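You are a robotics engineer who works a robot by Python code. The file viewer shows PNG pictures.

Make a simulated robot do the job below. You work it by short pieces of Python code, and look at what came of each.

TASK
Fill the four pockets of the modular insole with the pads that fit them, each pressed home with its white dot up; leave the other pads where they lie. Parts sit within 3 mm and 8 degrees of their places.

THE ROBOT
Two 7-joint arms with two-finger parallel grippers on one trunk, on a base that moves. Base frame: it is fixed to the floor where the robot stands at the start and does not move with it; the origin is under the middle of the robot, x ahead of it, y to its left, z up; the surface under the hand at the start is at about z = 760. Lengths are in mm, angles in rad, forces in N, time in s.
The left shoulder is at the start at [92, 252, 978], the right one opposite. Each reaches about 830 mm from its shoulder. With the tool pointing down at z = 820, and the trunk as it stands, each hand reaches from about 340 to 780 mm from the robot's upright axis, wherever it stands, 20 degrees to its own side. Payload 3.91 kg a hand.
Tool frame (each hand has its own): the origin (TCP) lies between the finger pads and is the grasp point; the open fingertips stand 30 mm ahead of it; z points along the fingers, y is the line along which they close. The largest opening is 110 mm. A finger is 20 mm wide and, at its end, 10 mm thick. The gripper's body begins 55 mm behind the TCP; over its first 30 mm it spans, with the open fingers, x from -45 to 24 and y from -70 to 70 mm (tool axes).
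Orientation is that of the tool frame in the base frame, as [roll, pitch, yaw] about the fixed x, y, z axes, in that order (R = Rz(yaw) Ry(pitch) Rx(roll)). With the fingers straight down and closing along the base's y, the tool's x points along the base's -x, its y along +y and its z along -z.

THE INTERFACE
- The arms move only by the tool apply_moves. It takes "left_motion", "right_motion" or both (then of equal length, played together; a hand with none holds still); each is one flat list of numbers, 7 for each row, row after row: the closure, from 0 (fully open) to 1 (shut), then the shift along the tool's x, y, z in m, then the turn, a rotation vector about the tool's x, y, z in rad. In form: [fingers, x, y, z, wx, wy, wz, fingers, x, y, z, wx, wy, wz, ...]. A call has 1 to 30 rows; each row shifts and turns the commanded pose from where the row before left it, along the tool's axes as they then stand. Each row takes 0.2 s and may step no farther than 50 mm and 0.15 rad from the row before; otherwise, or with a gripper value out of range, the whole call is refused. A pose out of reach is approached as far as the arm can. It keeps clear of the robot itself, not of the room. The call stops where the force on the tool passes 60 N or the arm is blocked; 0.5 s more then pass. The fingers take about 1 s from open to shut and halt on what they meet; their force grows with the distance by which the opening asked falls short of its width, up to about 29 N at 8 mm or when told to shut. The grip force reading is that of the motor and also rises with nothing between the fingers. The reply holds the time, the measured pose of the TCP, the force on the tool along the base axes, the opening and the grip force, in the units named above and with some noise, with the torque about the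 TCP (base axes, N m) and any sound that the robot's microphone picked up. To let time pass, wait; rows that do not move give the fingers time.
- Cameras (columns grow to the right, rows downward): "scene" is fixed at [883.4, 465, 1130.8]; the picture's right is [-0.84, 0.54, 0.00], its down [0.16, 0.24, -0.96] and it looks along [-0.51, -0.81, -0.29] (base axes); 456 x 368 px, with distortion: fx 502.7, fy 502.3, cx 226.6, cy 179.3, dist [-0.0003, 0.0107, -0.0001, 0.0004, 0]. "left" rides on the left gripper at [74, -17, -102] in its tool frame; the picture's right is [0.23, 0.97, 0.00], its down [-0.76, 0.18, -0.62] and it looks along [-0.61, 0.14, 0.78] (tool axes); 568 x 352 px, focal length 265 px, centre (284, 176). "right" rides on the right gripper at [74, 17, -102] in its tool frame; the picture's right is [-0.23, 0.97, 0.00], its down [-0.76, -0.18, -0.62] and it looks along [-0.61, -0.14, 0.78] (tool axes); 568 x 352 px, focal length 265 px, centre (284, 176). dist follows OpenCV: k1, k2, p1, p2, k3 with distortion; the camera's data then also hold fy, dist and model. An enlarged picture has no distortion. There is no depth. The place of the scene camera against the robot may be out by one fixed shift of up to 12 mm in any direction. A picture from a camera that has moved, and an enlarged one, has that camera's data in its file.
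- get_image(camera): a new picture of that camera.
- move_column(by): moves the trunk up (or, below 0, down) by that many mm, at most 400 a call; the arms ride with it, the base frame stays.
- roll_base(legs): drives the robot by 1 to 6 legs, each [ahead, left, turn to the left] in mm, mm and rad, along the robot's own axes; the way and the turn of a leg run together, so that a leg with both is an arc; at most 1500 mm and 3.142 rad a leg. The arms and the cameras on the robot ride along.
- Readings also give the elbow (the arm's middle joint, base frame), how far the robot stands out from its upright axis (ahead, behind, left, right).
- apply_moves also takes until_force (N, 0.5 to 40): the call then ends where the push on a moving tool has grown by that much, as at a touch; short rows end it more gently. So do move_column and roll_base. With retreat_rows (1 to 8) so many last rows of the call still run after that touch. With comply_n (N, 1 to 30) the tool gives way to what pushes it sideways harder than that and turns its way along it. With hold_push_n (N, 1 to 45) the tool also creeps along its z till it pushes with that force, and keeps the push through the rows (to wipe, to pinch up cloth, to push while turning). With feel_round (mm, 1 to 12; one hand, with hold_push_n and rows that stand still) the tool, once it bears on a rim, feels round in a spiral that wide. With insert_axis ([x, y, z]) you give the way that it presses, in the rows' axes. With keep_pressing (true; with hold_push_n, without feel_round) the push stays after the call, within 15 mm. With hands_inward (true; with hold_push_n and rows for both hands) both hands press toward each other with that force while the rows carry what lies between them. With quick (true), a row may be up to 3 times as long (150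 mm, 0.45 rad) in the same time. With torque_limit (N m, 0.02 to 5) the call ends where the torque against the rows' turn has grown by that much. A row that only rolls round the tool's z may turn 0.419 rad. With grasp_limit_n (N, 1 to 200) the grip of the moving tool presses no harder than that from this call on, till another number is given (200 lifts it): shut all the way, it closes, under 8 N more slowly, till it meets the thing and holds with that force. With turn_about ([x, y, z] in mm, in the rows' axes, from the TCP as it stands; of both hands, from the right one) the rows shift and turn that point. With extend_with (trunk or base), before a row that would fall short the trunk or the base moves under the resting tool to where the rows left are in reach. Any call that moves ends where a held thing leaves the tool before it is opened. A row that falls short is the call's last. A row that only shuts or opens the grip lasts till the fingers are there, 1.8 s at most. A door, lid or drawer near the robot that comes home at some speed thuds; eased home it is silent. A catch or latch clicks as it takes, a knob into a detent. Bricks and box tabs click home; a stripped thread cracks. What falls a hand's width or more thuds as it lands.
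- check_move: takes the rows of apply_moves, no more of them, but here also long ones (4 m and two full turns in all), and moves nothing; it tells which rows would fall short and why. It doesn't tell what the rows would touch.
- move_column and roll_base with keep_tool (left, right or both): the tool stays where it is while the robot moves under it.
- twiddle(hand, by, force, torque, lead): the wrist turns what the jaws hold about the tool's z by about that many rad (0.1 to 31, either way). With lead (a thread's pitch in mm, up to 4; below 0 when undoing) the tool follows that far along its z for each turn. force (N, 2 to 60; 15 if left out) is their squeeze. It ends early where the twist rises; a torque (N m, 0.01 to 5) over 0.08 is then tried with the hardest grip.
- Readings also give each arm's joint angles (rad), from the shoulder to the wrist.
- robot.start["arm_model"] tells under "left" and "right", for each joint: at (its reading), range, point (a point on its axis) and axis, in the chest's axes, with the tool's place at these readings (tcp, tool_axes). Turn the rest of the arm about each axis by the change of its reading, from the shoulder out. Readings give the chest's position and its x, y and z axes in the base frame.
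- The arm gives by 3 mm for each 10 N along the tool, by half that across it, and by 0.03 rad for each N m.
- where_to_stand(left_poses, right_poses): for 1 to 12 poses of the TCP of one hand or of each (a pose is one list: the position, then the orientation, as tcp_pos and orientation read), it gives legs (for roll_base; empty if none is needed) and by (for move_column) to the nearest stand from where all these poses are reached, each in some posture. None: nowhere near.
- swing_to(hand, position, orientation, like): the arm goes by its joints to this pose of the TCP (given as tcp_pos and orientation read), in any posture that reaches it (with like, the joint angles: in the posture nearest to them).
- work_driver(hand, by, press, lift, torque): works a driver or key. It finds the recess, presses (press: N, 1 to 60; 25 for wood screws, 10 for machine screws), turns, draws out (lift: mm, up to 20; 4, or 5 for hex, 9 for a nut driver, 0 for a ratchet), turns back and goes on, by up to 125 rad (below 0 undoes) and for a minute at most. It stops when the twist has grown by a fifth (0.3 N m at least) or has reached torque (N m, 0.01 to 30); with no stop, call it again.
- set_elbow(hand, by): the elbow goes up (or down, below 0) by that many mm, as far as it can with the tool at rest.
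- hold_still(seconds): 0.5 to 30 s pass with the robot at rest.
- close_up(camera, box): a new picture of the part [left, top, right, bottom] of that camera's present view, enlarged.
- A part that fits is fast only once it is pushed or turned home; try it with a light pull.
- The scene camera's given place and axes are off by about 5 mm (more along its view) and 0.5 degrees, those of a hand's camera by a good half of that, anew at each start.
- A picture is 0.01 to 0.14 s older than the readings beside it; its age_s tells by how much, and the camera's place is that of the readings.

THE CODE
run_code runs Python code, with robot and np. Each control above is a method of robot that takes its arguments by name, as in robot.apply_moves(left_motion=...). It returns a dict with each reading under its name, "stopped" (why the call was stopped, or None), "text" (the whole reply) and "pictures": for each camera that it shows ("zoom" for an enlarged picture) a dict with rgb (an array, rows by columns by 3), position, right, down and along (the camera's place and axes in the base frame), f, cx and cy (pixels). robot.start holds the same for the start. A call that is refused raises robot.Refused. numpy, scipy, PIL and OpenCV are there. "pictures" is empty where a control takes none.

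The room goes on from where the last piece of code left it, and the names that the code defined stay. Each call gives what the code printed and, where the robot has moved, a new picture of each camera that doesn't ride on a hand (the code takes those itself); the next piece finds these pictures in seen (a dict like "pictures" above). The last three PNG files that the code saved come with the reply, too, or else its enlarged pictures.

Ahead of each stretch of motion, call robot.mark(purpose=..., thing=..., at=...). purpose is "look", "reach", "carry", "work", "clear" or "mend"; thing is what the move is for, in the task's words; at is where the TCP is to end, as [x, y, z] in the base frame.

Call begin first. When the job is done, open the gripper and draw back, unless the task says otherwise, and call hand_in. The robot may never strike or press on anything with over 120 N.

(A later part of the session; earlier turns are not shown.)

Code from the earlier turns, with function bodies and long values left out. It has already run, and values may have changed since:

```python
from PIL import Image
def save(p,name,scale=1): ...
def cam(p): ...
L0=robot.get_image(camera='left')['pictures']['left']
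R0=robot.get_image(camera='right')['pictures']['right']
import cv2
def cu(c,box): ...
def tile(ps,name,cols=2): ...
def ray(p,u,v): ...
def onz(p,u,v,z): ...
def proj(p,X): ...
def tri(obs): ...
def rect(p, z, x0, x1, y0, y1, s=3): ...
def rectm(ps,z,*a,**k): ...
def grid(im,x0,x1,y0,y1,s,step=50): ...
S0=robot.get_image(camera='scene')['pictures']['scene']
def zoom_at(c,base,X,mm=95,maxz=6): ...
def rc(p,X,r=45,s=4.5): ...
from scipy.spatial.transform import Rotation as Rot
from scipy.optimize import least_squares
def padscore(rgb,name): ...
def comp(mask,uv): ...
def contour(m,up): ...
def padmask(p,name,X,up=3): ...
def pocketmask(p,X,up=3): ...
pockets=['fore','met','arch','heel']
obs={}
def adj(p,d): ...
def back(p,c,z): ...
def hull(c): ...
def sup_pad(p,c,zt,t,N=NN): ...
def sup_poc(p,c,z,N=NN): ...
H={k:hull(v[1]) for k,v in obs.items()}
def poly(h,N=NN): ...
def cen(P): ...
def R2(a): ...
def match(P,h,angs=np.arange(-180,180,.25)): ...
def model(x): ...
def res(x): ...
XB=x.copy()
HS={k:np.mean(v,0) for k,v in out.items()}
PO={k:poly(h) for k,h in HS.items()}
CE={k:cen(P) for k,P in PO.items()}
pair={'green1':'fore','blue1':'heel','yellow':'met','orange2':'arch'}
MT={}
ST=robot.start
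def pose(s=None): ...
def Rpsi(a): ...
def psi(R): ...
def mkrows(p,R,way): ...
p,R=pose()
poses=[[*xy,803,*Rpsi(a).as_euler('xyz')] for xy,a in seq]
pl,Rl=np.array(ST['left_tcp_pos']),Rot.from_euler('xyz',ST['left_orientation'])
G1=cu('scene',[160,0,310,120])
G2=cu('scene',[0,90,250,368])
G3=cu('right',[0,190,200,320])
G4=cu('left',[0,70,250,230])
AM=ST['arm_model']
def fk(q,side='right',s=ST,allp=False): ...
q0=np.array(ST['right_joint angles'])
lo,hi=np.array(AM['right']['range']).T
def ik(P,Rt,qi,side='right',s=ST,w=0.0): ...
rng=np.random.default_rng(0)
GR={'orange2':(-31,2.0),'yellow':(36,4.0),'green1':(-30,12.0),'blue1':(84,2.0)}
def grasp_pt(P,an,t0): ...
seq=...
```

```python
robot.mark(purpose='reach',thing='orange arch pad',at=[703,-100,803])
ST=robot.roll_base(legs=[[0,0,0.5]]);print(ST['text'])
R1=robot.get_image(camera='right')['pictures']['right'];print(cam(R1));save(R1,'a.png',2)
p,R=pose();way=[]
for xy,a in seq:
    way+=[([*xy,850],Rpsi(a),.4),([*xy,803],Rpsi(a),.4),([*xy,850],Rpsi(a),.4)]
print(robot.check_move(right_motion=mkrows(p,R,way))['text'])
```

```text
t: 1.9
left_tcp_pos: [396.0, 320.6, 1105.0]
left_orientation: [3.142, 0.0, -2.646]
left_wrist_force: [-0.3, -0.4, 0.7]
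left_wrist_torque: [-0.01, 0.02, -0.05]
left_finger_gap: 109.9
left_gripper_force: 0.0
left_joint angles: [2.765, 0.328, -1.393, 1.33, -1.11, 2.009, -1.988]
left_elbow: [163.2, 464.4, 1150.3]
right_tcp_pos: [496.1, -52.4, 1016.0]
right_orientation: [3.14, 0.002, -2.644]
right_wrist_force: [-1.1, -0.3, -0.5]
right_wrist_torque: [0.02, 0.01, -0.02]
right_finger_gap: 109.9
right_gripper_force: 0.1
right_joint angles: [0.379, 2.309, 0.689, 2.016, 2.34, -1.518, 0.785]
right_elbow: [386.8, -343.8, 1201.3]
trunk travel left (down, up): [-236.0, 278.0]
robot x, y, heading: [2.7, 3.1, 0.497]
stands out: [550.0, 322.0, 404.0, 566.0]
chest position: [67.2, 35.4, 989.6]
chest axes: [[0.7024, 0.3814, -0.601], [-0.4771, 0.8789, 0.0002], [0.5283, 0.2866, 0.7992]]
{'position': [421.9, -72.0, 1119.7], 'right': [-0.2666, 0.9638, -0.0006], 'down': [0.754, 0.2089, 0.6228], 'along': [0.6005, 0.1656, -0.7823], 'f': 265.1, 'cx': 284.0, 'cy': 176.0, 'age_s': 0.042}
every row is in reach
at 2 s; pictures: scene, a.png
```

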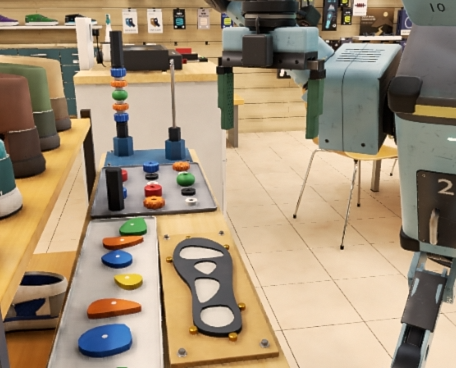

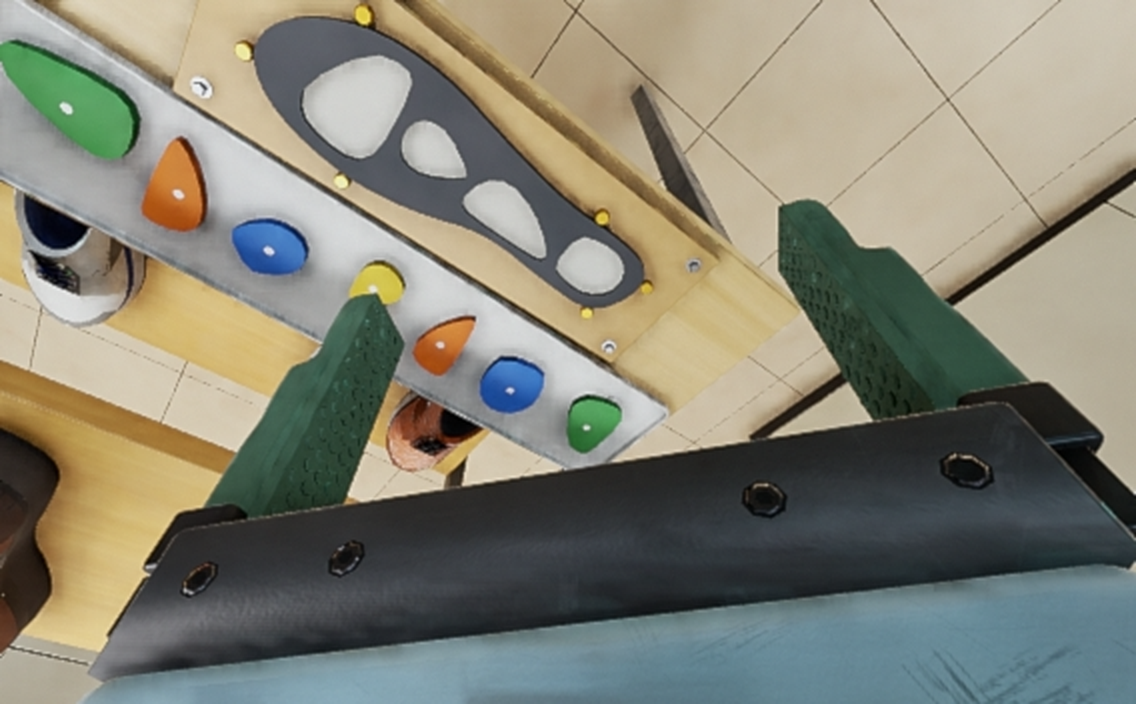

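```python
P1={k:[*CE[k],778] for k in CE}
Z1={k:zoom_at('right',R1,X) for k,X in P1.items() if k!='yellow'}
F1b=cu('right',[135,135,230,194]);F2b=cu('right',[370,90,465,149])
def to_tool(pic,s):
    p,R=pose(s);q=dict(pic);q['position']=R.inv().apply(np.array(pic['position'])-p)
    for k in ('right','down','along'): q[k]=R.inv().apply(pic[k])
    return q
print(cam(to_tool(R0,robot.start)));print(cam(to_tool(R1,ST)));ST1=ST
ims=[]
for F,sy in ((F1b,-1),(F2b,1)):
    q=to_tool(F,ST);im=cv2.resize(np.asarray(F['rgb']),None,fx=2,fy=2,interpolation=cv2.INTER_CUBIC)
    uv=proj(q,[[10,55*sy,0],[10,55*sy,30],[-10,55*sy,30],[-10,55*sy,0]]);print(uv)
    cv2.polylines(im,[np.round(uv*2+.5).astype(np.int32)],False,(255,0,255),1);ims.append(im)
tile(ims,'a.png',1)
# shelf edge
SE=cu('scene',[0,110,130,330]);save(SE,'b.png',2);print(cam(SE))
RE=cu('right',[0,170,130,250]);save(RE,'c.png',2)
```

```text
{'position': [73.2076, 17.6955, -102.9838], 'right': [-0.2278, 0.9736, -0.0006], 'down': [-0.7626, -0.1789, -0.6216], 'along': [-0.6054, -0.1412, 0.7833], 'f': 265.1, 'cx': 284.0, 'cy': 176.0, 'age_s': 0.048}
{'position': [74.3498, 18.3587, -103.8198], 'right': [-0.2258, 0.9742, 0.0026], 'down': [-0.7635, -0.1753, -0.6216], 'along': [-0.6052, -0.1424, 0.7833], 'f': 265.1, 'cx': 284.0, 'cy': 176.0, 'age_s': 0.042}
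[[203.825 213.923]
 [309.129  27.324]
 [394.319 188.378]
 [311.957 385.664]]
[[181.739 213.067]
 [ 64.881  51.063]
 [ 65.903 248.522]
 [171.827 431.598]]
{'position': [883.4, 465.0, 1130.8], 'right': [-0.8445, 0.5356, 0.0], 'down': [0.1553, 0.2449, -0.957], 'along': [-0.5125, -0.8082, -0.29], 'f': 850.3, 'cx': 393.9, 'cy': 117.3, 'age_s': 0.035}
at 2 s; pictures: a.png, b.png, c.png
```

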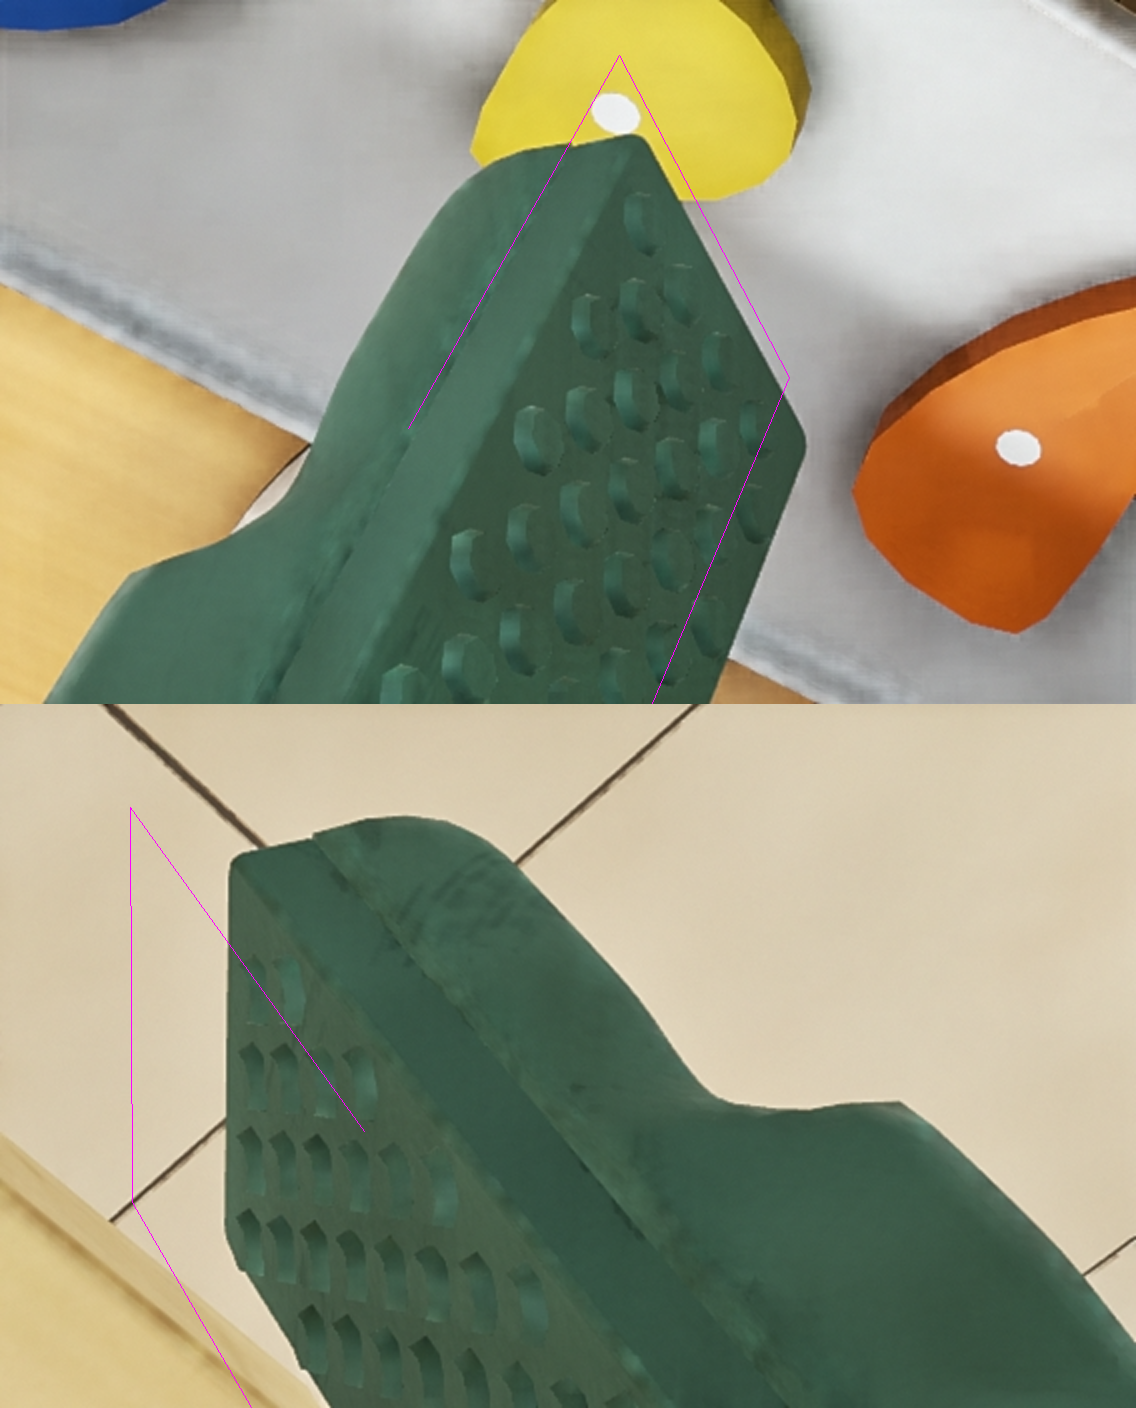

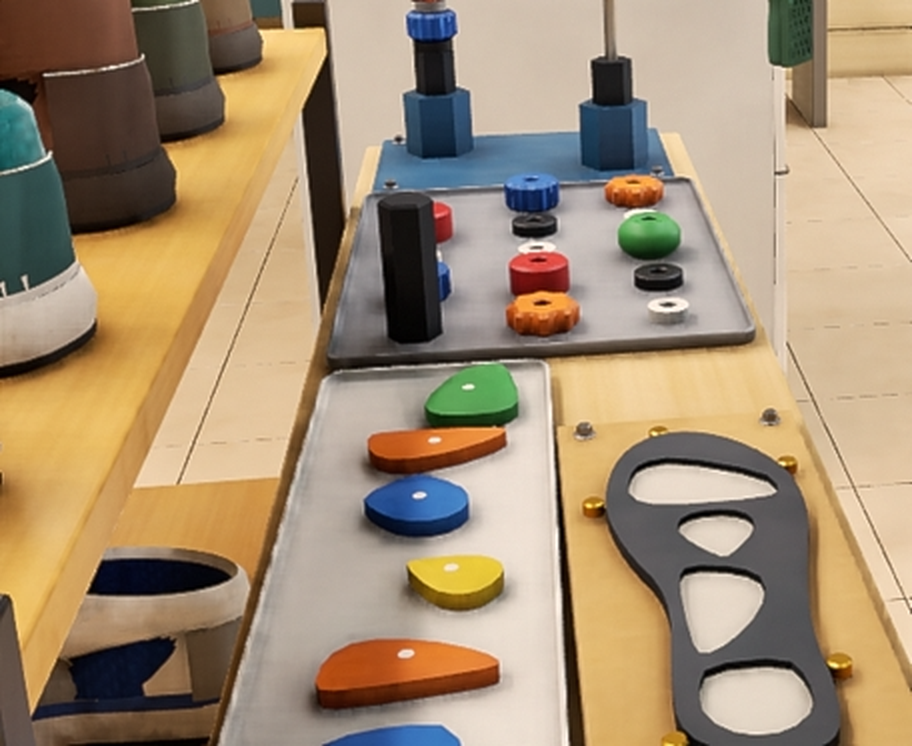

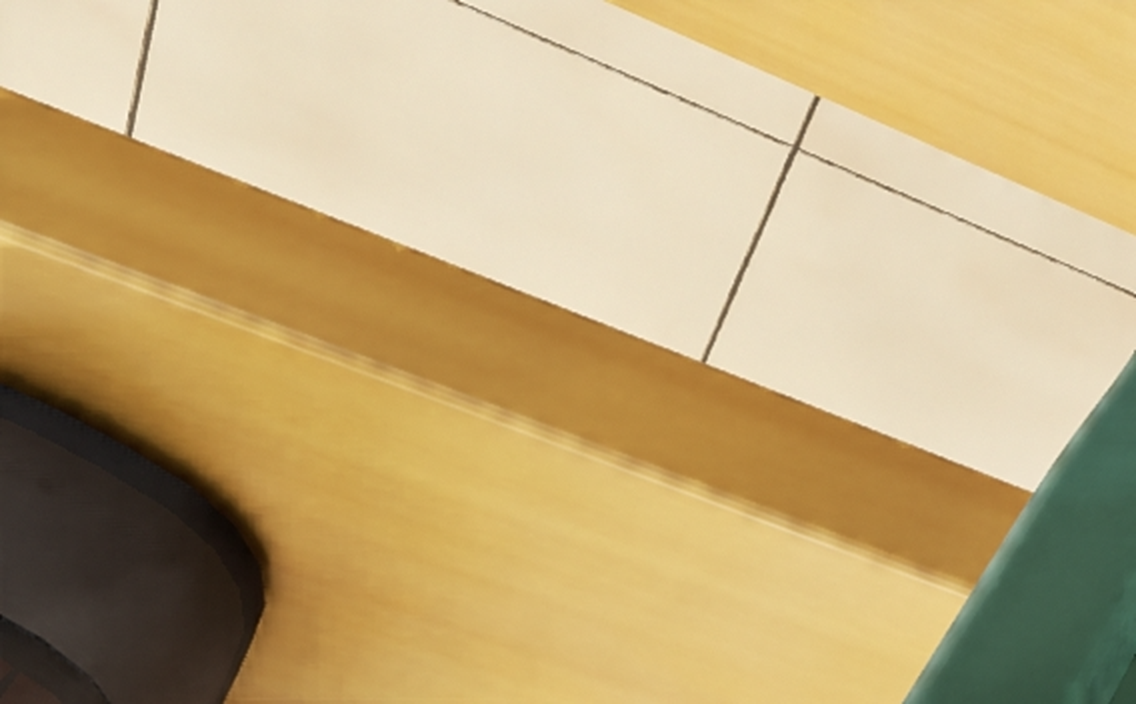

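```python
views={'s':('scene',S0,None),'l':('left',L0,None),'r':('right',R0,robot.start),'r1':('right',R1,ST1)}
skip={('l','orange1'),('r','orange2'),('s','green1')}
def add_obs(vn,Z,show='a.png',Pd=None):
    vis=[]
    for k,p in Z.items():
        X=(Pd or P1)[k]
        c,d=pocketmask(p,X) if k in pockets else padmask(p,k,X)
        obs[vn,k]=(p,c,d);H[vn,k]=hull(c)
        im=np.asarray(p['rgb']).astype(np.uint8).copy()
        cv2.polylines(im,[cv2.convexHull(np.round(c*8).astype(np.int32))],True,(255,0,255),1,cv2.LINE_AA,3)
        if k not in pockets: cv2.circle(im,tuple(np.round(d).astype(int)),2,(255,0,0),-1)
        vis.append(im)
    tile(vis,show,3 if len(vis)>4 else 2)
add_obs('r1',Z1);skip.add(('r1','green1'))
def camM(p):
    M=np.array([p['right'],p['down'],p['along']]).T;U,_,Vt=np.linalg.svd(M);return U@Vt
def mount(p,m,e=np.zeros(6)):
    M=camM(p);return adj(p,np.r_[M@m[:3]+e[:3],M@m[3:]+e[3:]])
TT=[to_tool(R0,robot.start),to_tool(R1,ST1)]
def nomtool(F):
    q=dict(F)
    for k in ('position','right','down','along'): q[k]=np.mean([t[k] for t in TT],0)
    return q
FC=[(F1b,(641,130),(1,-1)),(F1b,(810,440),(-1,-1)),(F2b,(230,154),(1,1)),(F2b,(225,534),(-1,1))]
# x: scene6,left6,mount6,ztray,zins,t,dome,halfw,tipz, per-view 6
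def vcam(x,vn,p):
    if vn=='s': return adj(p,x[:6])
    if vn=='l': return adj(p,x[6:12])
    i=24+6*rv.index(vn);return mount(p,x[12:18],x[i:i+6])
def model(x):
    out={};dots={};cc={vn:vcam(x,vn,v[1]) for vn,v in views.items()}
    for (vn,k),(p,c,d) in obs.items():
        q=dict(cc[vn]);q.update(f=p['f'],cx=p['cx'],cy=p['cy'])
        D=np.linalg.norm(q['position']-P1[k]);w=1/(0.3+D*D/(q['position'][2]-778)/800)
        if k in pockets:
            if (vn,k) not in skip: out.setdefault(k,[]).append((sup_poc(q,H[vn,k],x[19]),w,vn))
        else:
            dots.setdefault(k,[]).append((back(q,d,x[18]+x[20]+x[21])[0],w,vn))
            if (vn,k) not in skip: out.setdefault(k,[]).append((sup_pad(q,H[vn,k],x[18]+x[20],x[20]),w,vn))
    return out,dots
def wm(v):
    a=np.array([i[0] for i in v]);w=np.array([i[1] for i in v]);m=(a*w[:,None]**2).sum(0)/(w**2).sum();return a,w,m
def res(x):
    out,dots=model(x);r=[]
    for k,v in out.items(): a,w,m=wm(v);r.append(((a-m)*w[:,None]/0.6).ravel())
    for k,v in dots.items(): a,w,m=wm(v);r.append(((a-m)*w[:,None]/0.08).ravel())
    for F,uv,(sx,sy) in FC:
        q=mount(nomtool(F),x[12:18]);r.append((proj(q,[sx*x[22],sy*55,x[23]])-(np.array(uv)-.5)/2)/6)
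    r+=[x[0:3]/4,x[3:6]/0.006,x[6:9]/2,x[9:12]/0.004,x[12:15]/2.5,x[15:18]/0.004,[(x[22]-10)/.5,(x[23]-30)/.5],x[24:]/np.tile([.3,.3,.3,.001,.001,.001],len(rv))]
    return np.concatenate(r)
XB=np.r_[XB[:12],np.zeros(6),769,779,8.3,1.6,10,30]
def solve():
    global XB,rv,HS,PO,CE,MT,DOT
    rv=[v for v in views if v[0]=='r']
    x0=np.r_[XB,np.zeros(24+6*len(rv)-len(XB))]
    sol=least_squares(res,x0,x_scale=np.r_[np.tile([1,1,1,.002,.002,.002],3),np.ones(6),np.tile([1,1,1,.002,.002,.002],len(rv))],loss='soft_l1',f_scale=2,max_nfev=15)
    XB=x=sol.x;sd=np.sqrt(np.diag(np.linalg.inv(sol.jac.T@sol.jac)))
    print(x[:18].reshape(3,6),'\n',x[18:24],'sd',sd[18:24],'\n',x[24:].reshape(-1,6),sol.cost)
    out,dots=model(x);HS={};DOT={k:wm(v)[2] for k,v in dots.items()}
    for k,v in out.items(): a,w,m=wm(v);HS[k]=m;print(k,{i[2]:(round(float((i[0]-m).mean()),2),round(float((i[0]-m).std()),2)) for i in v})
    PO={k:poly(h) for k,h in HS.items()};CE={k:cen(P) for k,P in PO.items()}
    for k,po in pair.items():
        r,a,s=match(PO[k]-CE[k],HS[po],MT[k][0]+np.arange(-5,5,.05));MT[k]=(a,s);print(k,CE[k],round(r,3),round(a,2),s)
solve()
n=np.array([.92,-.39]);SEa=adj(SE,XB[:6]);REa=vcam(XB,'r1',RE)
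for z in (860,880,900): print(z,back(SEa,np.array([[324,40],[22,635]])/2,z)@n,back(REa,np.array([[0,232],[960,590]])/2,z)@n)
```

```text
[[ 4.015  1.676 -3.139  0.008 -0.013  0.001]
 [ 1.998  4.485 -3.299  0.004 -0.002  0.004]
 [-3.283 -3.591  2.529 -0.002  0.003  0.005]] 
 [763.387 773.487   8.419   1.623   9.693  29.632] sd [1.41  1.387 0.141 0.086 0.279 0.532] 
 [[ 0.039  0.099  0.228  0.    -0.001  0.001]
 [-0.103 -0.17  -0.142 -0.     0.001 -0.002]] 52.64526020409432
orange1 {'s': (0.43, 0.35), 'r': (-0.03, 0.08), 'r1': (-0.02, 0.07)}
blue1 {'s': (-0.09, 0.12), 'l': (0.04, 0.08), 'r': (-0.05, 0.09), 'r1': (0.03, 0.05)}
yellow {'s': (-0.01, 0.16), 'l': (0.04, 0.08), 'r': (-0.04, 0.07)}
orange2 {'s': (0.26, 0.23), 'r1': (-0.07, 0.06)}
blue2 {'s': (-0.06, 0.14), 'l': (0.01, 0.09), 'r1': (0.02, 0.07)}
fore {'s': (0.0, 0.27), 'r1': (-0.0, 0.02)}
met {'s': (0.07, 0.27), 'l': (-0.13, 0.23), 'r1': (0.07, 0.13)}
arch {'s': (0.08, 0.21), 'l': (-0.09, 0.13), 'r1': (0.05, 0.08)}
heel {'s': (0.03, 0.18), 'l': (-0.04, 0.12), 'r': (0.01, 0.1), 'r1': (0.03, 0.07)}
green2 {'l': (0.02, 0.07), 'r1': (-0.02, 0.08)}
green1 {'r': (0.0, 0.0)}
green1 [ 579.117 -339.141] 0.16 -98.55 [ 535.711 -174.932    0.454]
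blue1 [ 650.985 -233.426] 0.078 -41.6 [604.925  -6.24    0.613]
yellow [ 662.42  -157.466] 0.136 121.2 [ 551.176 -127.963    0.641]
orange2 [ 708.807 -102.82 ] 0.104 -96.1 [581.988 -72.982   0.504]
860 [786.954 789.527] [830.504 830.004]
880 [775.557 777.937] [798.137 797.677]
900 [764.159 766.347] [765.771 765.35 ]
at 2 s; pictures: a.png
```

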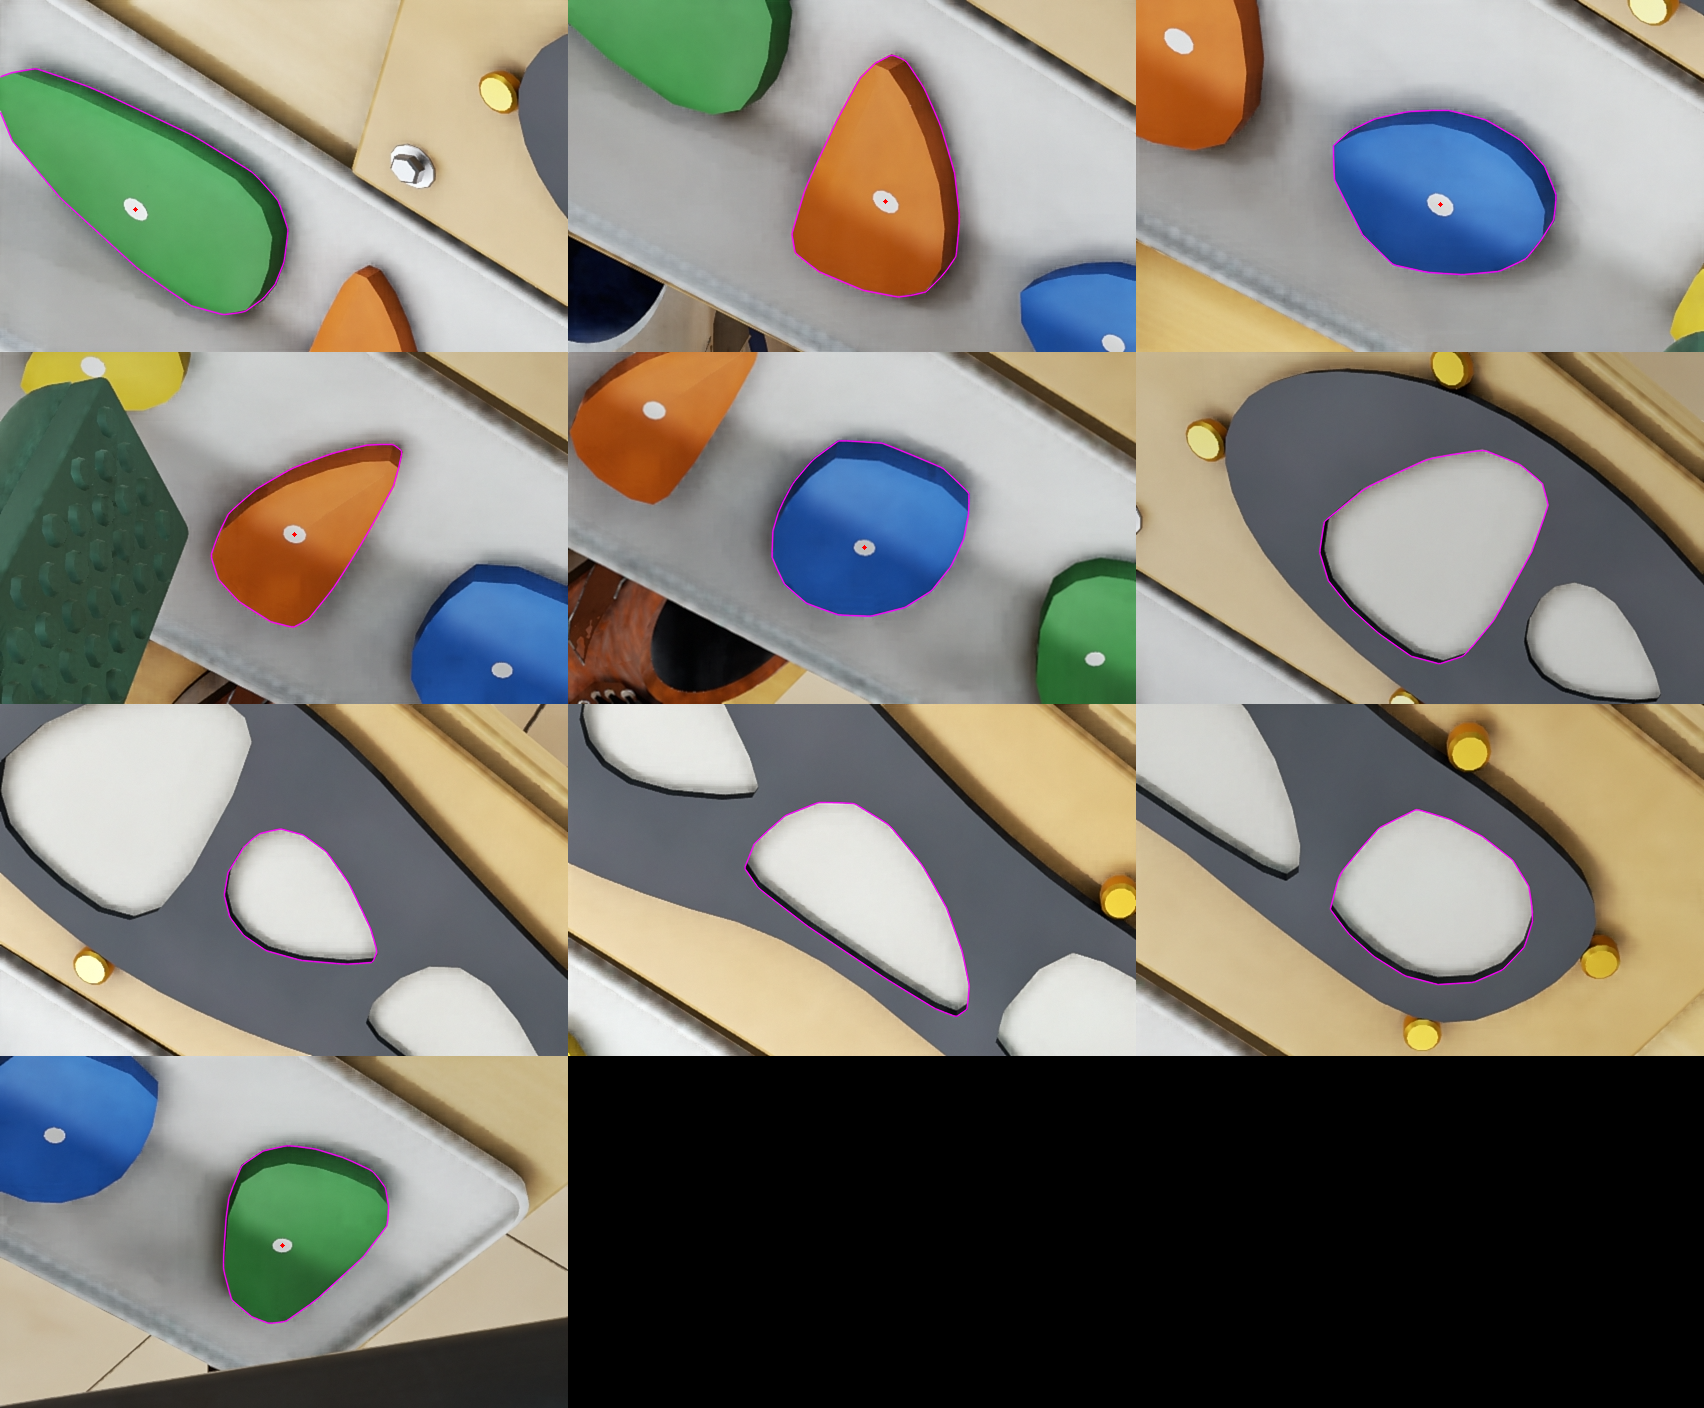

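```python
def est(pic):
    t=nomtool(pic);R=Rot.from_matrix(camM(pic)@camM(t).T)
    return np.array(pic['position'])-R.apply(t['position']),R
def snap():
    pic=robot.get_image(camera='right')['pictures']['right'];TT.append(to_tool(pic,ST));return pic
def gc(w): return 1-w/110
GRIP=0.0
def brief(s): print({k:s[k] for k in ('t','stopped','right_tcp_pos','right_orientation','right_wrist_force','right_wrist_torque','right_finger_gap','right_gripper_force')},[l for l in s['text'].split('\n') if not l.startswith(('left','right_','t:','trunk','robot x','stands','chest'))])
def path(p,R,pts,Q,g,n=None,step=38,rstep=.125,rend=1.0,rstart=0.0,gstart=0.0):
    # Bezier through control points, eased
    C=np.array([p]+list(pts),float);from math import comb
    u=np.linspace(0,1,400);m=len(C)-1
    Bz=sum(comb(m,i)*((1-u)**(m-i)*u**i)[:,None]*C[i] for i in range(m+1))
    L=np.r_[0,np.cumsum(np.linalg.norm(np.diff(Bz,axis=0),axis=1))];rv_=(R.inv()*Q).as_rotvec()
    for n in ([n] if n else range(2,31)):
        t=np.arange(1,n+1)/n;ease=lambda t:.4*t+.6*(3*t*t-2*t**3)
        s=ease(t);sr=ease(np.clip((t-rstart)/(rend-rstart),0,1));sg=np.clip((t-gstart)/(.85-gstart),0,1)
        if np.diff(np.r_[0,s]).max()*L[-1]<=step and np.diff(np.r_[0,sr]).max()*np.linalg.norm(rv_)<=rstep: break
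    return [(np.array([np.interp(a*L[-1],L,Bz[:,j]) for j in range(3)]),R*Rot.from_rotvec(rv_*b),GRIP+(g-GRIP)*c) for a,b,c in zip(s,sr,sg)]
def run(p,R,way,**kw):
    global ST,GRIP,CP,CR
    ST=robot.apply_moves(right_motion=mkrows(p,R,way),**kw);GRIP=way[-1][2];CP,CR=np.array(way[-1][0],float),way[-1][1];brief(ST);return ST
def plan(k):
    an,t0=GR[k];g,w=grasp_pt(PO[k]-CE[k],an,t0);return CE[k]+g,(an)%180-90,w
xy,a,w=plan('orange2');print(xy,a,w)
p,R=est(R1)
robot.mark(purpose='reach',thing='orange arch pad',at=[*map(float,xy),797])
run(p,R,path(p,R,[[*xy,905],[*xy,835]],Rpsi(a),gc(w+12)))
R2p=snap();print(est(R2p)[0],psi(est(R2p)[1]),est(R2p)[1].as_matrix()[:,2],cam(TT[-1]));save(R2p,'a.png',2)
save(cu('scene',[20,130,260,350]),'b.png',2)
```

```text
[705.477 -98.486] 59 68.03658241377693
{'t': 4.5, 'stopped': None, 'right_tcp_pos': [705.1, -98.8, 834.0], 'right_orientation': [3.14, -0.005, -2.117], 'right_wrist_force': [0.4, 0.4, -0.2], 'right_wrist_torque': [0.02, -0.03, 0.0], 'right_finger_gap': 79.5, 'right_gripper_force': 0.1} ["right joints allow a turn about the tool's z of: [3.316, -2.793]"]
[705.304 -98.452 834.433] 58.72224442134803 [-0.003 -0.003 -1.   ] {'position': [73.3584, 18.1463, -103.9057], 'right': [-0.2264, 0.974, 0.0019], 'down': [-0.7621, -0.1759, -0.6232], 'along': [-0.6066, -0.1425, 0.7822], 'f': 265.1, 'cx': 284.0, 'cy': 176.0, 'age_s': 0.042}
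at 5 s; pictures: scene, a.png, b.png
```

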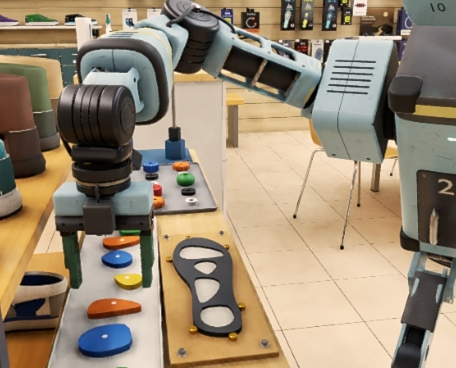

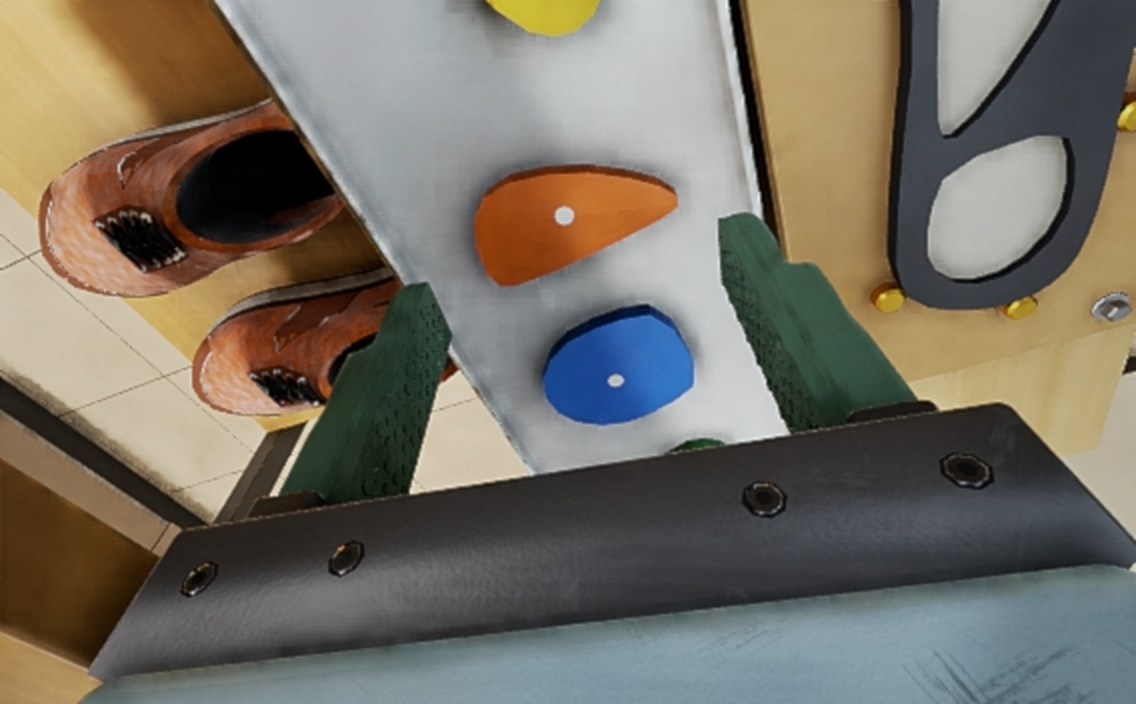

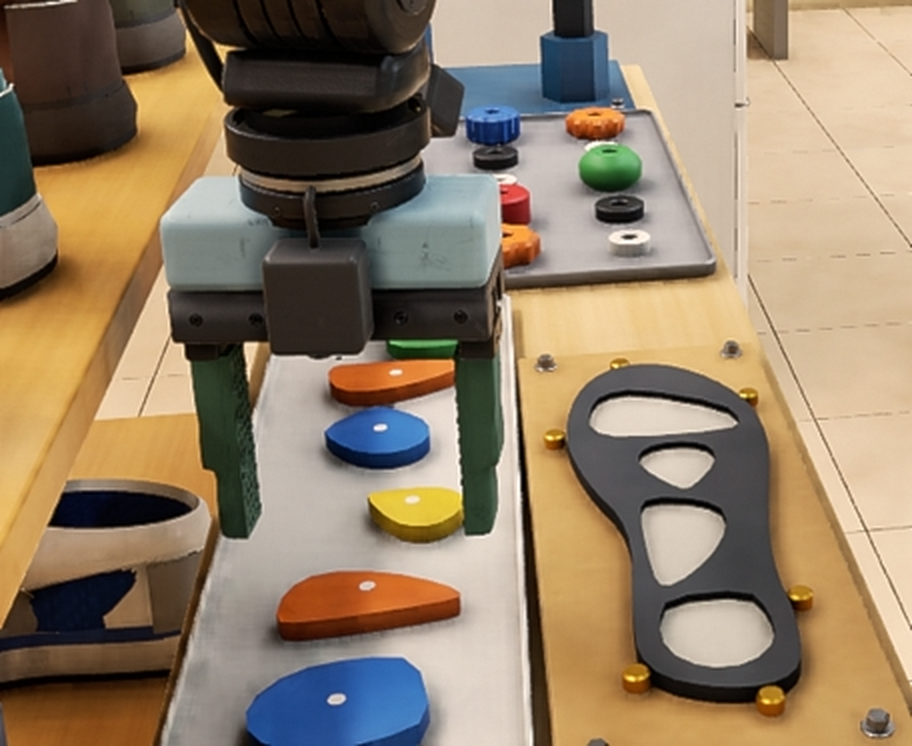

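```python
P1={k:[*CE[k],772.5] for k in CE}
def zr(base,X,mm=95):
    return zoom_at('right',mount(base,XB[12:18]),X,mm)
views['r2']=('right',R2p,ST)
Z2={k:zr(R2p,P1[k],80) for k in ('orange2','blue2','heel')}
def add_obs(vn,Z,show='a.png'):
    vis=[]
    for k,p in Z.items():
        X=P1[k];q=mount(p,XB[12:18])
        c,d=pocketmask(q,X) if k in pockets else padmask(q,k,X)
        obs[vn,k]=(p,c,d);H[vn,k]=hull(c)
        im=np.asarray(p['rgb']).astype(np.uint8).copy()
        cv2.polylines(im,[cv2.convexHull(np.round(c*8).astype(np.int32))],True,(255,0,255),1,cv2.LINE_AA,3)
        if k not in pockets: cv2.circle(im,tuple(np.round(d).astype(int)),2,(255,0,0),-1)
        vis.append(im)
    tile(vis,show,3 if len(vis)>4 else 2)
add_obs('r2',Z2);skip|={('s','orange1'),('s','orange2')}
solve()
P=PO['orange2']-CE['orange2']
for an in range(-42,-14,2):
    n=np.array([np.cos(np.radians(an)),np.sin(np.radians(an))]);t=np.array([-n[1],n[0]]);d=P@n
    A=(P@t)[d>d.max()-.25];Bq=(P@t)[d<d.min()+.25];print(an,round(np.ptp(d),2),np.round([A.min(),A.max(),Bq.min(),Bq.max()],1))
Image.fromarray(rc(vcam(XB,'r2',Z2['orange2']),[*CE['orange2'],XB[18]+XB[20]],45,9)).save('b.png')
```

```text
[[ 3.438  0.685 -3.598  0.009 -0.012  0.001]
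 [ 2.362  4.392 -3.535  0.004 -0.     0.003]
 [-3.363 -3.537  2.564 -0.     0.004  0.006]] 
 [763.492 773.509   8.07    1.718   9.683  29.608] sd [0.935 0.905 0.15  0.088 0.277 0.539] 
 [[ 0.044  0.082  0.262 -0.    -0.001  0.001]
 [-0.077 -0.19  -0.105  0.     0.    -0.002]
 [-0.035  0.031 -0.057 -0.     0.     0.   ]] 55.57987416156804
blue1 {'s': (0.03, 0.2), 'l': (0.04, 0.06), 'r': (-0.05, 0.06), 'r1': (0.02, 0.05)}
yellow {'s': (0.09, 0.2), 'l': (0.01, 0.07), 'r': (-0.04, 0.06)}
blue2 {'s': (-0.01, 0.12), 'l': (-0.04, 0.12), 'r1': (-0.02, 0.08), 'r2': (0.02, 0.05)}
fore {'s': (0.0, 0.26), 'r1': (-0.0, 0.02)}
met {'s': (0.07, 0.26), 'l': (-0.13, 0.22), 'r1': (0.07, 0.13)}
arch {'s': (0.08, 0.2), 'l': (-0.09, 0.13), 'r1': (0.05, 0.08)}
heel {'s': (0.07, 0.17), 'l': (-0.02, 0.15), 'r': (0.05, 0.13), 'r1': (0.06, 0.13), 'r2': (-0.05, 0.15)}
green2 {'l': (0.01, 0.07), 'r1': (-0.01, 0.07)}
green1 {'r': (0.0, 0.0)}
orange1 {'r': (-0.01, 0.06), 'r1': (0.01, 0.06)}
orange2 {'r1': (-0.05, 0.1), 'r2': (0.01, 0.03)}
green1 [ 578.177 -339.005] 0.172 -98.5 [ 534.961 -174.89     0.385]
blue1 [ 650.011 -233.405] 0.102 -40.95 [604.26   -6.4     0.492]
yellow [ 661.516 -157.544] 0.125 121.2 [ 550.469 -127.965    0.541]
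orange2 [ 707.859 -103.092] 0.148 -96.15 [581.235 -73.09    0.46 ]
-42 67.21 [ 2.   7.9 -6.  -4.7]
-40 67.56 [ 5.1  6.9 -4.7 -3.4]
-38 67.86 [ 4.1  5.9 -3.3 -2.2]
-36 68.08 [ 3.1  4.9 -3.6 -0.8]
-34 68.25 [ 2.1  3.9 -2.7  0.5]
-32 68.36 [ 1.1  7.2 -1.4  1.9]
-30 68.4 [ 0.   6.2 -0.1  3.2]
-28 68.55 [0.8 5.2 1.2 4.5]
-26 68.63 [4.1 9.7 2.5 5.3]
-24 68.71 [3.1 8.6 3.9 6.2]
-22 68.8 [6.9 7.6 5.2 7.6]
-20 68.81 [5.9 6.5 6.6 7.3]
-18 68.73 [4.8 5.5 7.9 8.6]
-16 68.58 [3.8 4.4 9.2 9.9]
at 5 s; pictures: a.png, b.png
```

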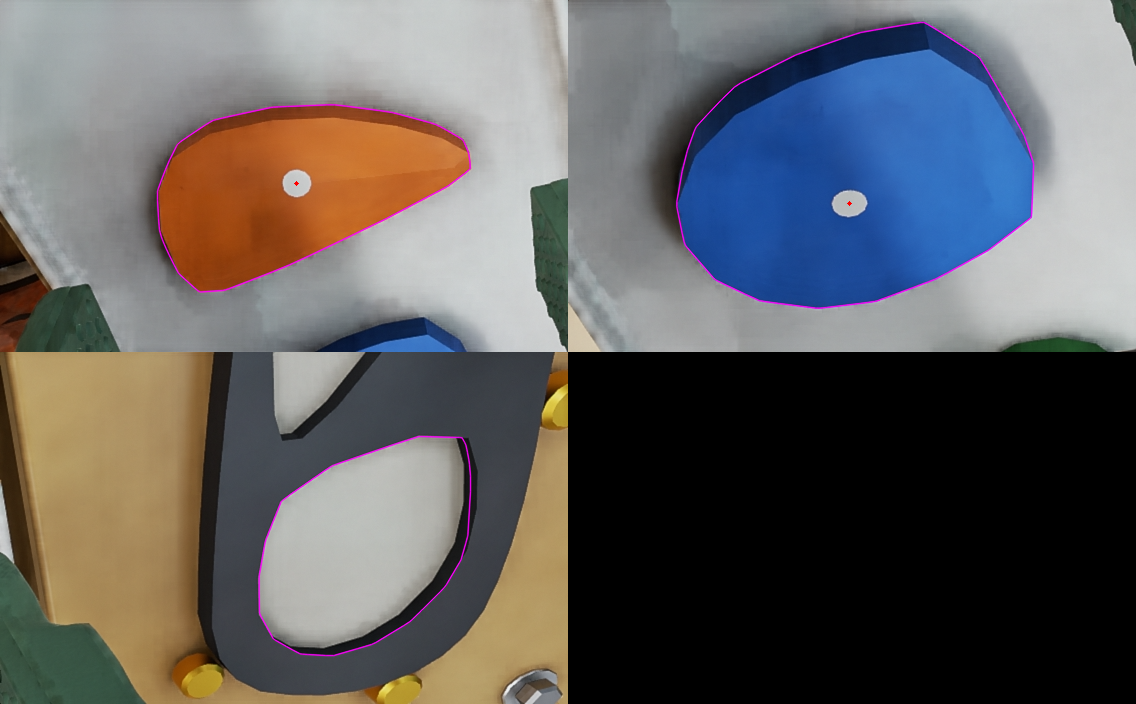

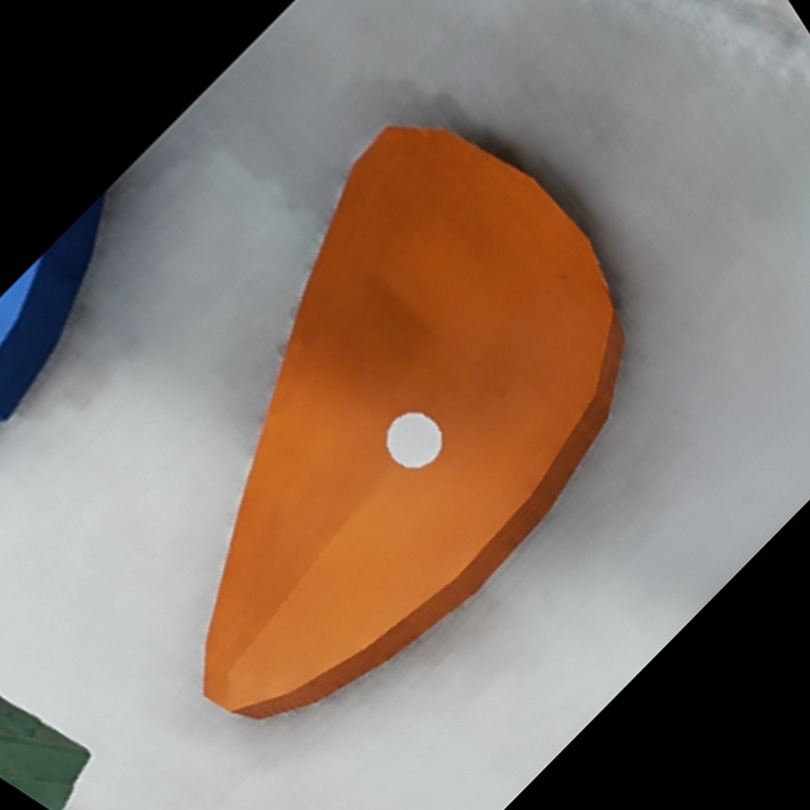

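```python
skip.add(('r2','heel'))
GR['orange2']=(-30,2.0)
xy,a,w=plan('orange2');p,R=est(R2p);ZG=XB[18]+3.9+XB[23];print(xy,a,w,ZG)
run(p,R,path(p,R,[[*xy,815],[*xy,ZG]],Rpsi(a),GRIP,n=4))
R3p=snap();e=est(R3p);print(e[0],psi(e[1]),e[1].as_matrix()[:,2])
save(R3p,'a.png',2)
Sz=zoom_at('scene',adj(S0,XB[:6]),[*xy,772],115);q=adj(Sz,XB[:6])
im=cv2.resize(np.asarray(Sz['rgb']),None,fx=2,fy=2,interpolation=cv2.INTER_CUBIC)
for sy in (-1,1):
    h=ST['right_finger_gap']/2
    X=e[0]+e[1].apply([[10,sy*h,XB[23]],[-10,sy*h,XB[23]],[-10,sy*(h+10),XB[23]]])
    cv2.polylines(im,[np.round(proj(q,X)*2+.5).astype(np.int32)],False,(255,0,255),1)
for z in (XB[18],XB[18]+XB[20]): cv2.polylines(im,[np.round(proj(q,np.c_[PO['orange2'],np.full(len(PO['orange2']),z)])*2+.5).astype(np.int32)],True,(0,255,255),1)
Image.fromarray(im).save('b.png')
```

```text
[704.619 -98.912] 60 68.39664051746293 797.0000306846583
{'t': 5.7, 'stopped': None, 'right_tcp_pos': [705.5, -99.0, 796.5], 'right_orientation': [-3.141, 0.003, -2.089], 'right_wrist_force': [0.8, 0.7, -0.2], 'right_wrist_torque': [0.01, -0.03, 0.0], 'right_finger_gap': 79.5, 'right_gripper_force': 0.2} ["right joints allow a turn about the tool's z of: [3.316, -2.793]"]
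[704.335 -99.367 795.655] 60.253878909711254 [ 0.001  0.003 -1.   ]
at 6 s; pictures: scene, a.png, b.png
```

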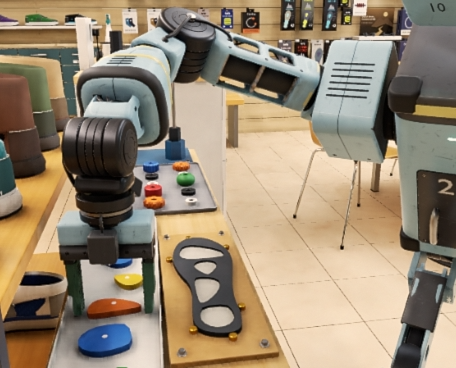

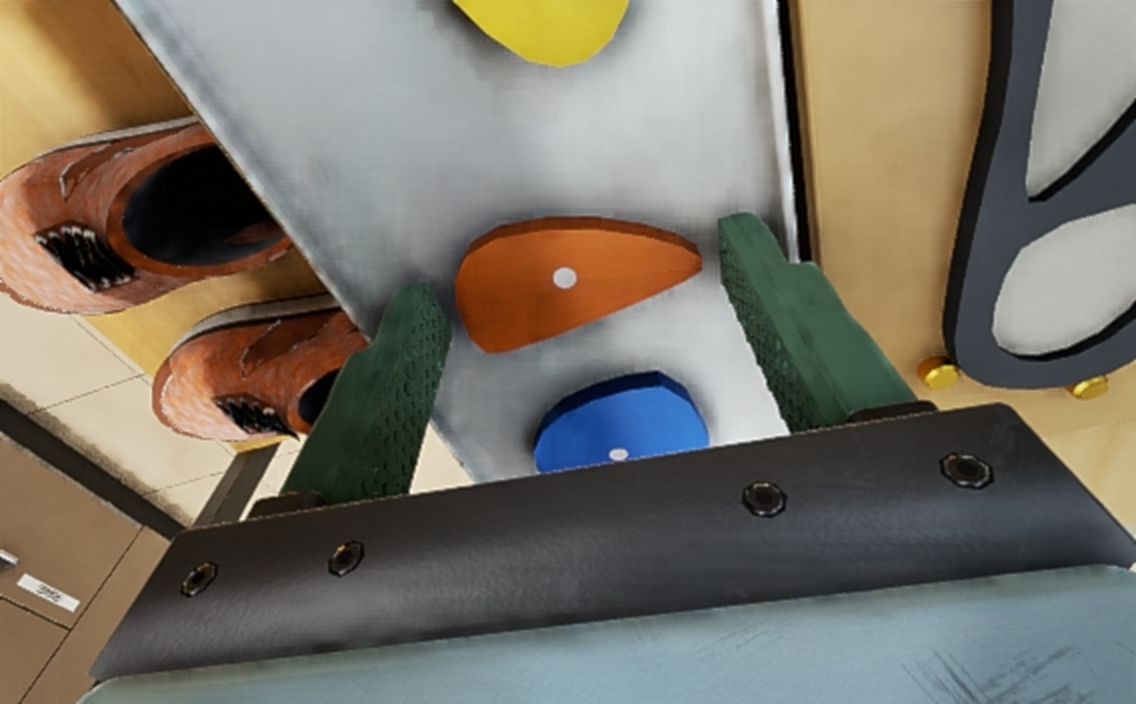

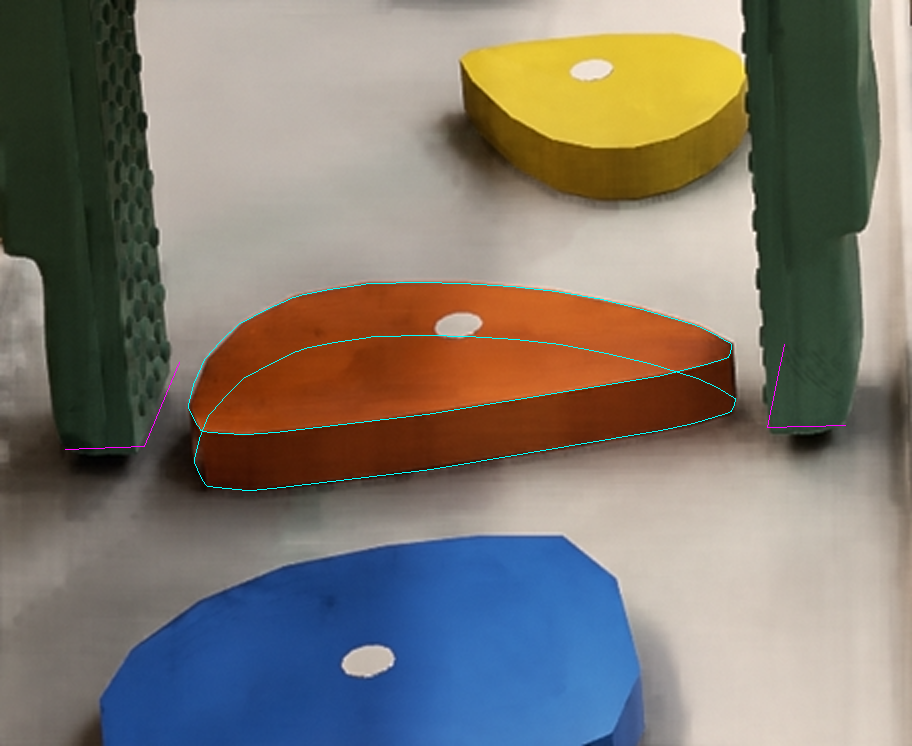

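```python
views['r3']=('right',R3p,ST)
add_obs('r3',{'orange2':zr(R3p,P1['orange2'],80)},'b.png')
F3=cu('right',[165,128,260,187]);F4=cu('right',[325,95,420,154])
ims=[]
for F,sy in ((F3,-1),(F4,1)):
    q=mount(nomtool(F),XB[12:18]);im=cv2.resize(np.asarray(F['rgb']),None,fx=2,fy=2,interpolation=cv2.INTER_CUBIC)
    im=(255*(im/255.)**.6).astype(np.uint8);h=39.75*sy
    uv=proj(q,[[XB[22],h,0],[XB[22],h,XB[23]],[-XB[22],h,XB[23]],[-XB[22],h,0]]);print(uv*2+.5)
    cv2.polylines(im,[np.round(uv*2+.5).astype(np.int32)],False,(255,0,255),1);ims.append(im)
tile(ims,'a.png',1)
print(np.array([t['position'] for t in TT]))
```

```text
[[437.91  542.997]
 [587.775 155.258]
 [736.727 476.87 ]
 [624.89  885.752]]
[[575.128 530.561]
 [392.045 180.25 ]
 [417.093 554.622]
 [587.719 941.11 ]]
[[  73.208   17.696 -102.984]
 [  74.35    18.359 -103.82 ]
 [  73.358   18.146 -103.906]
 [  74.865   19.124 -102.436]]
at 6 s; pictures: b.png, a.png
```

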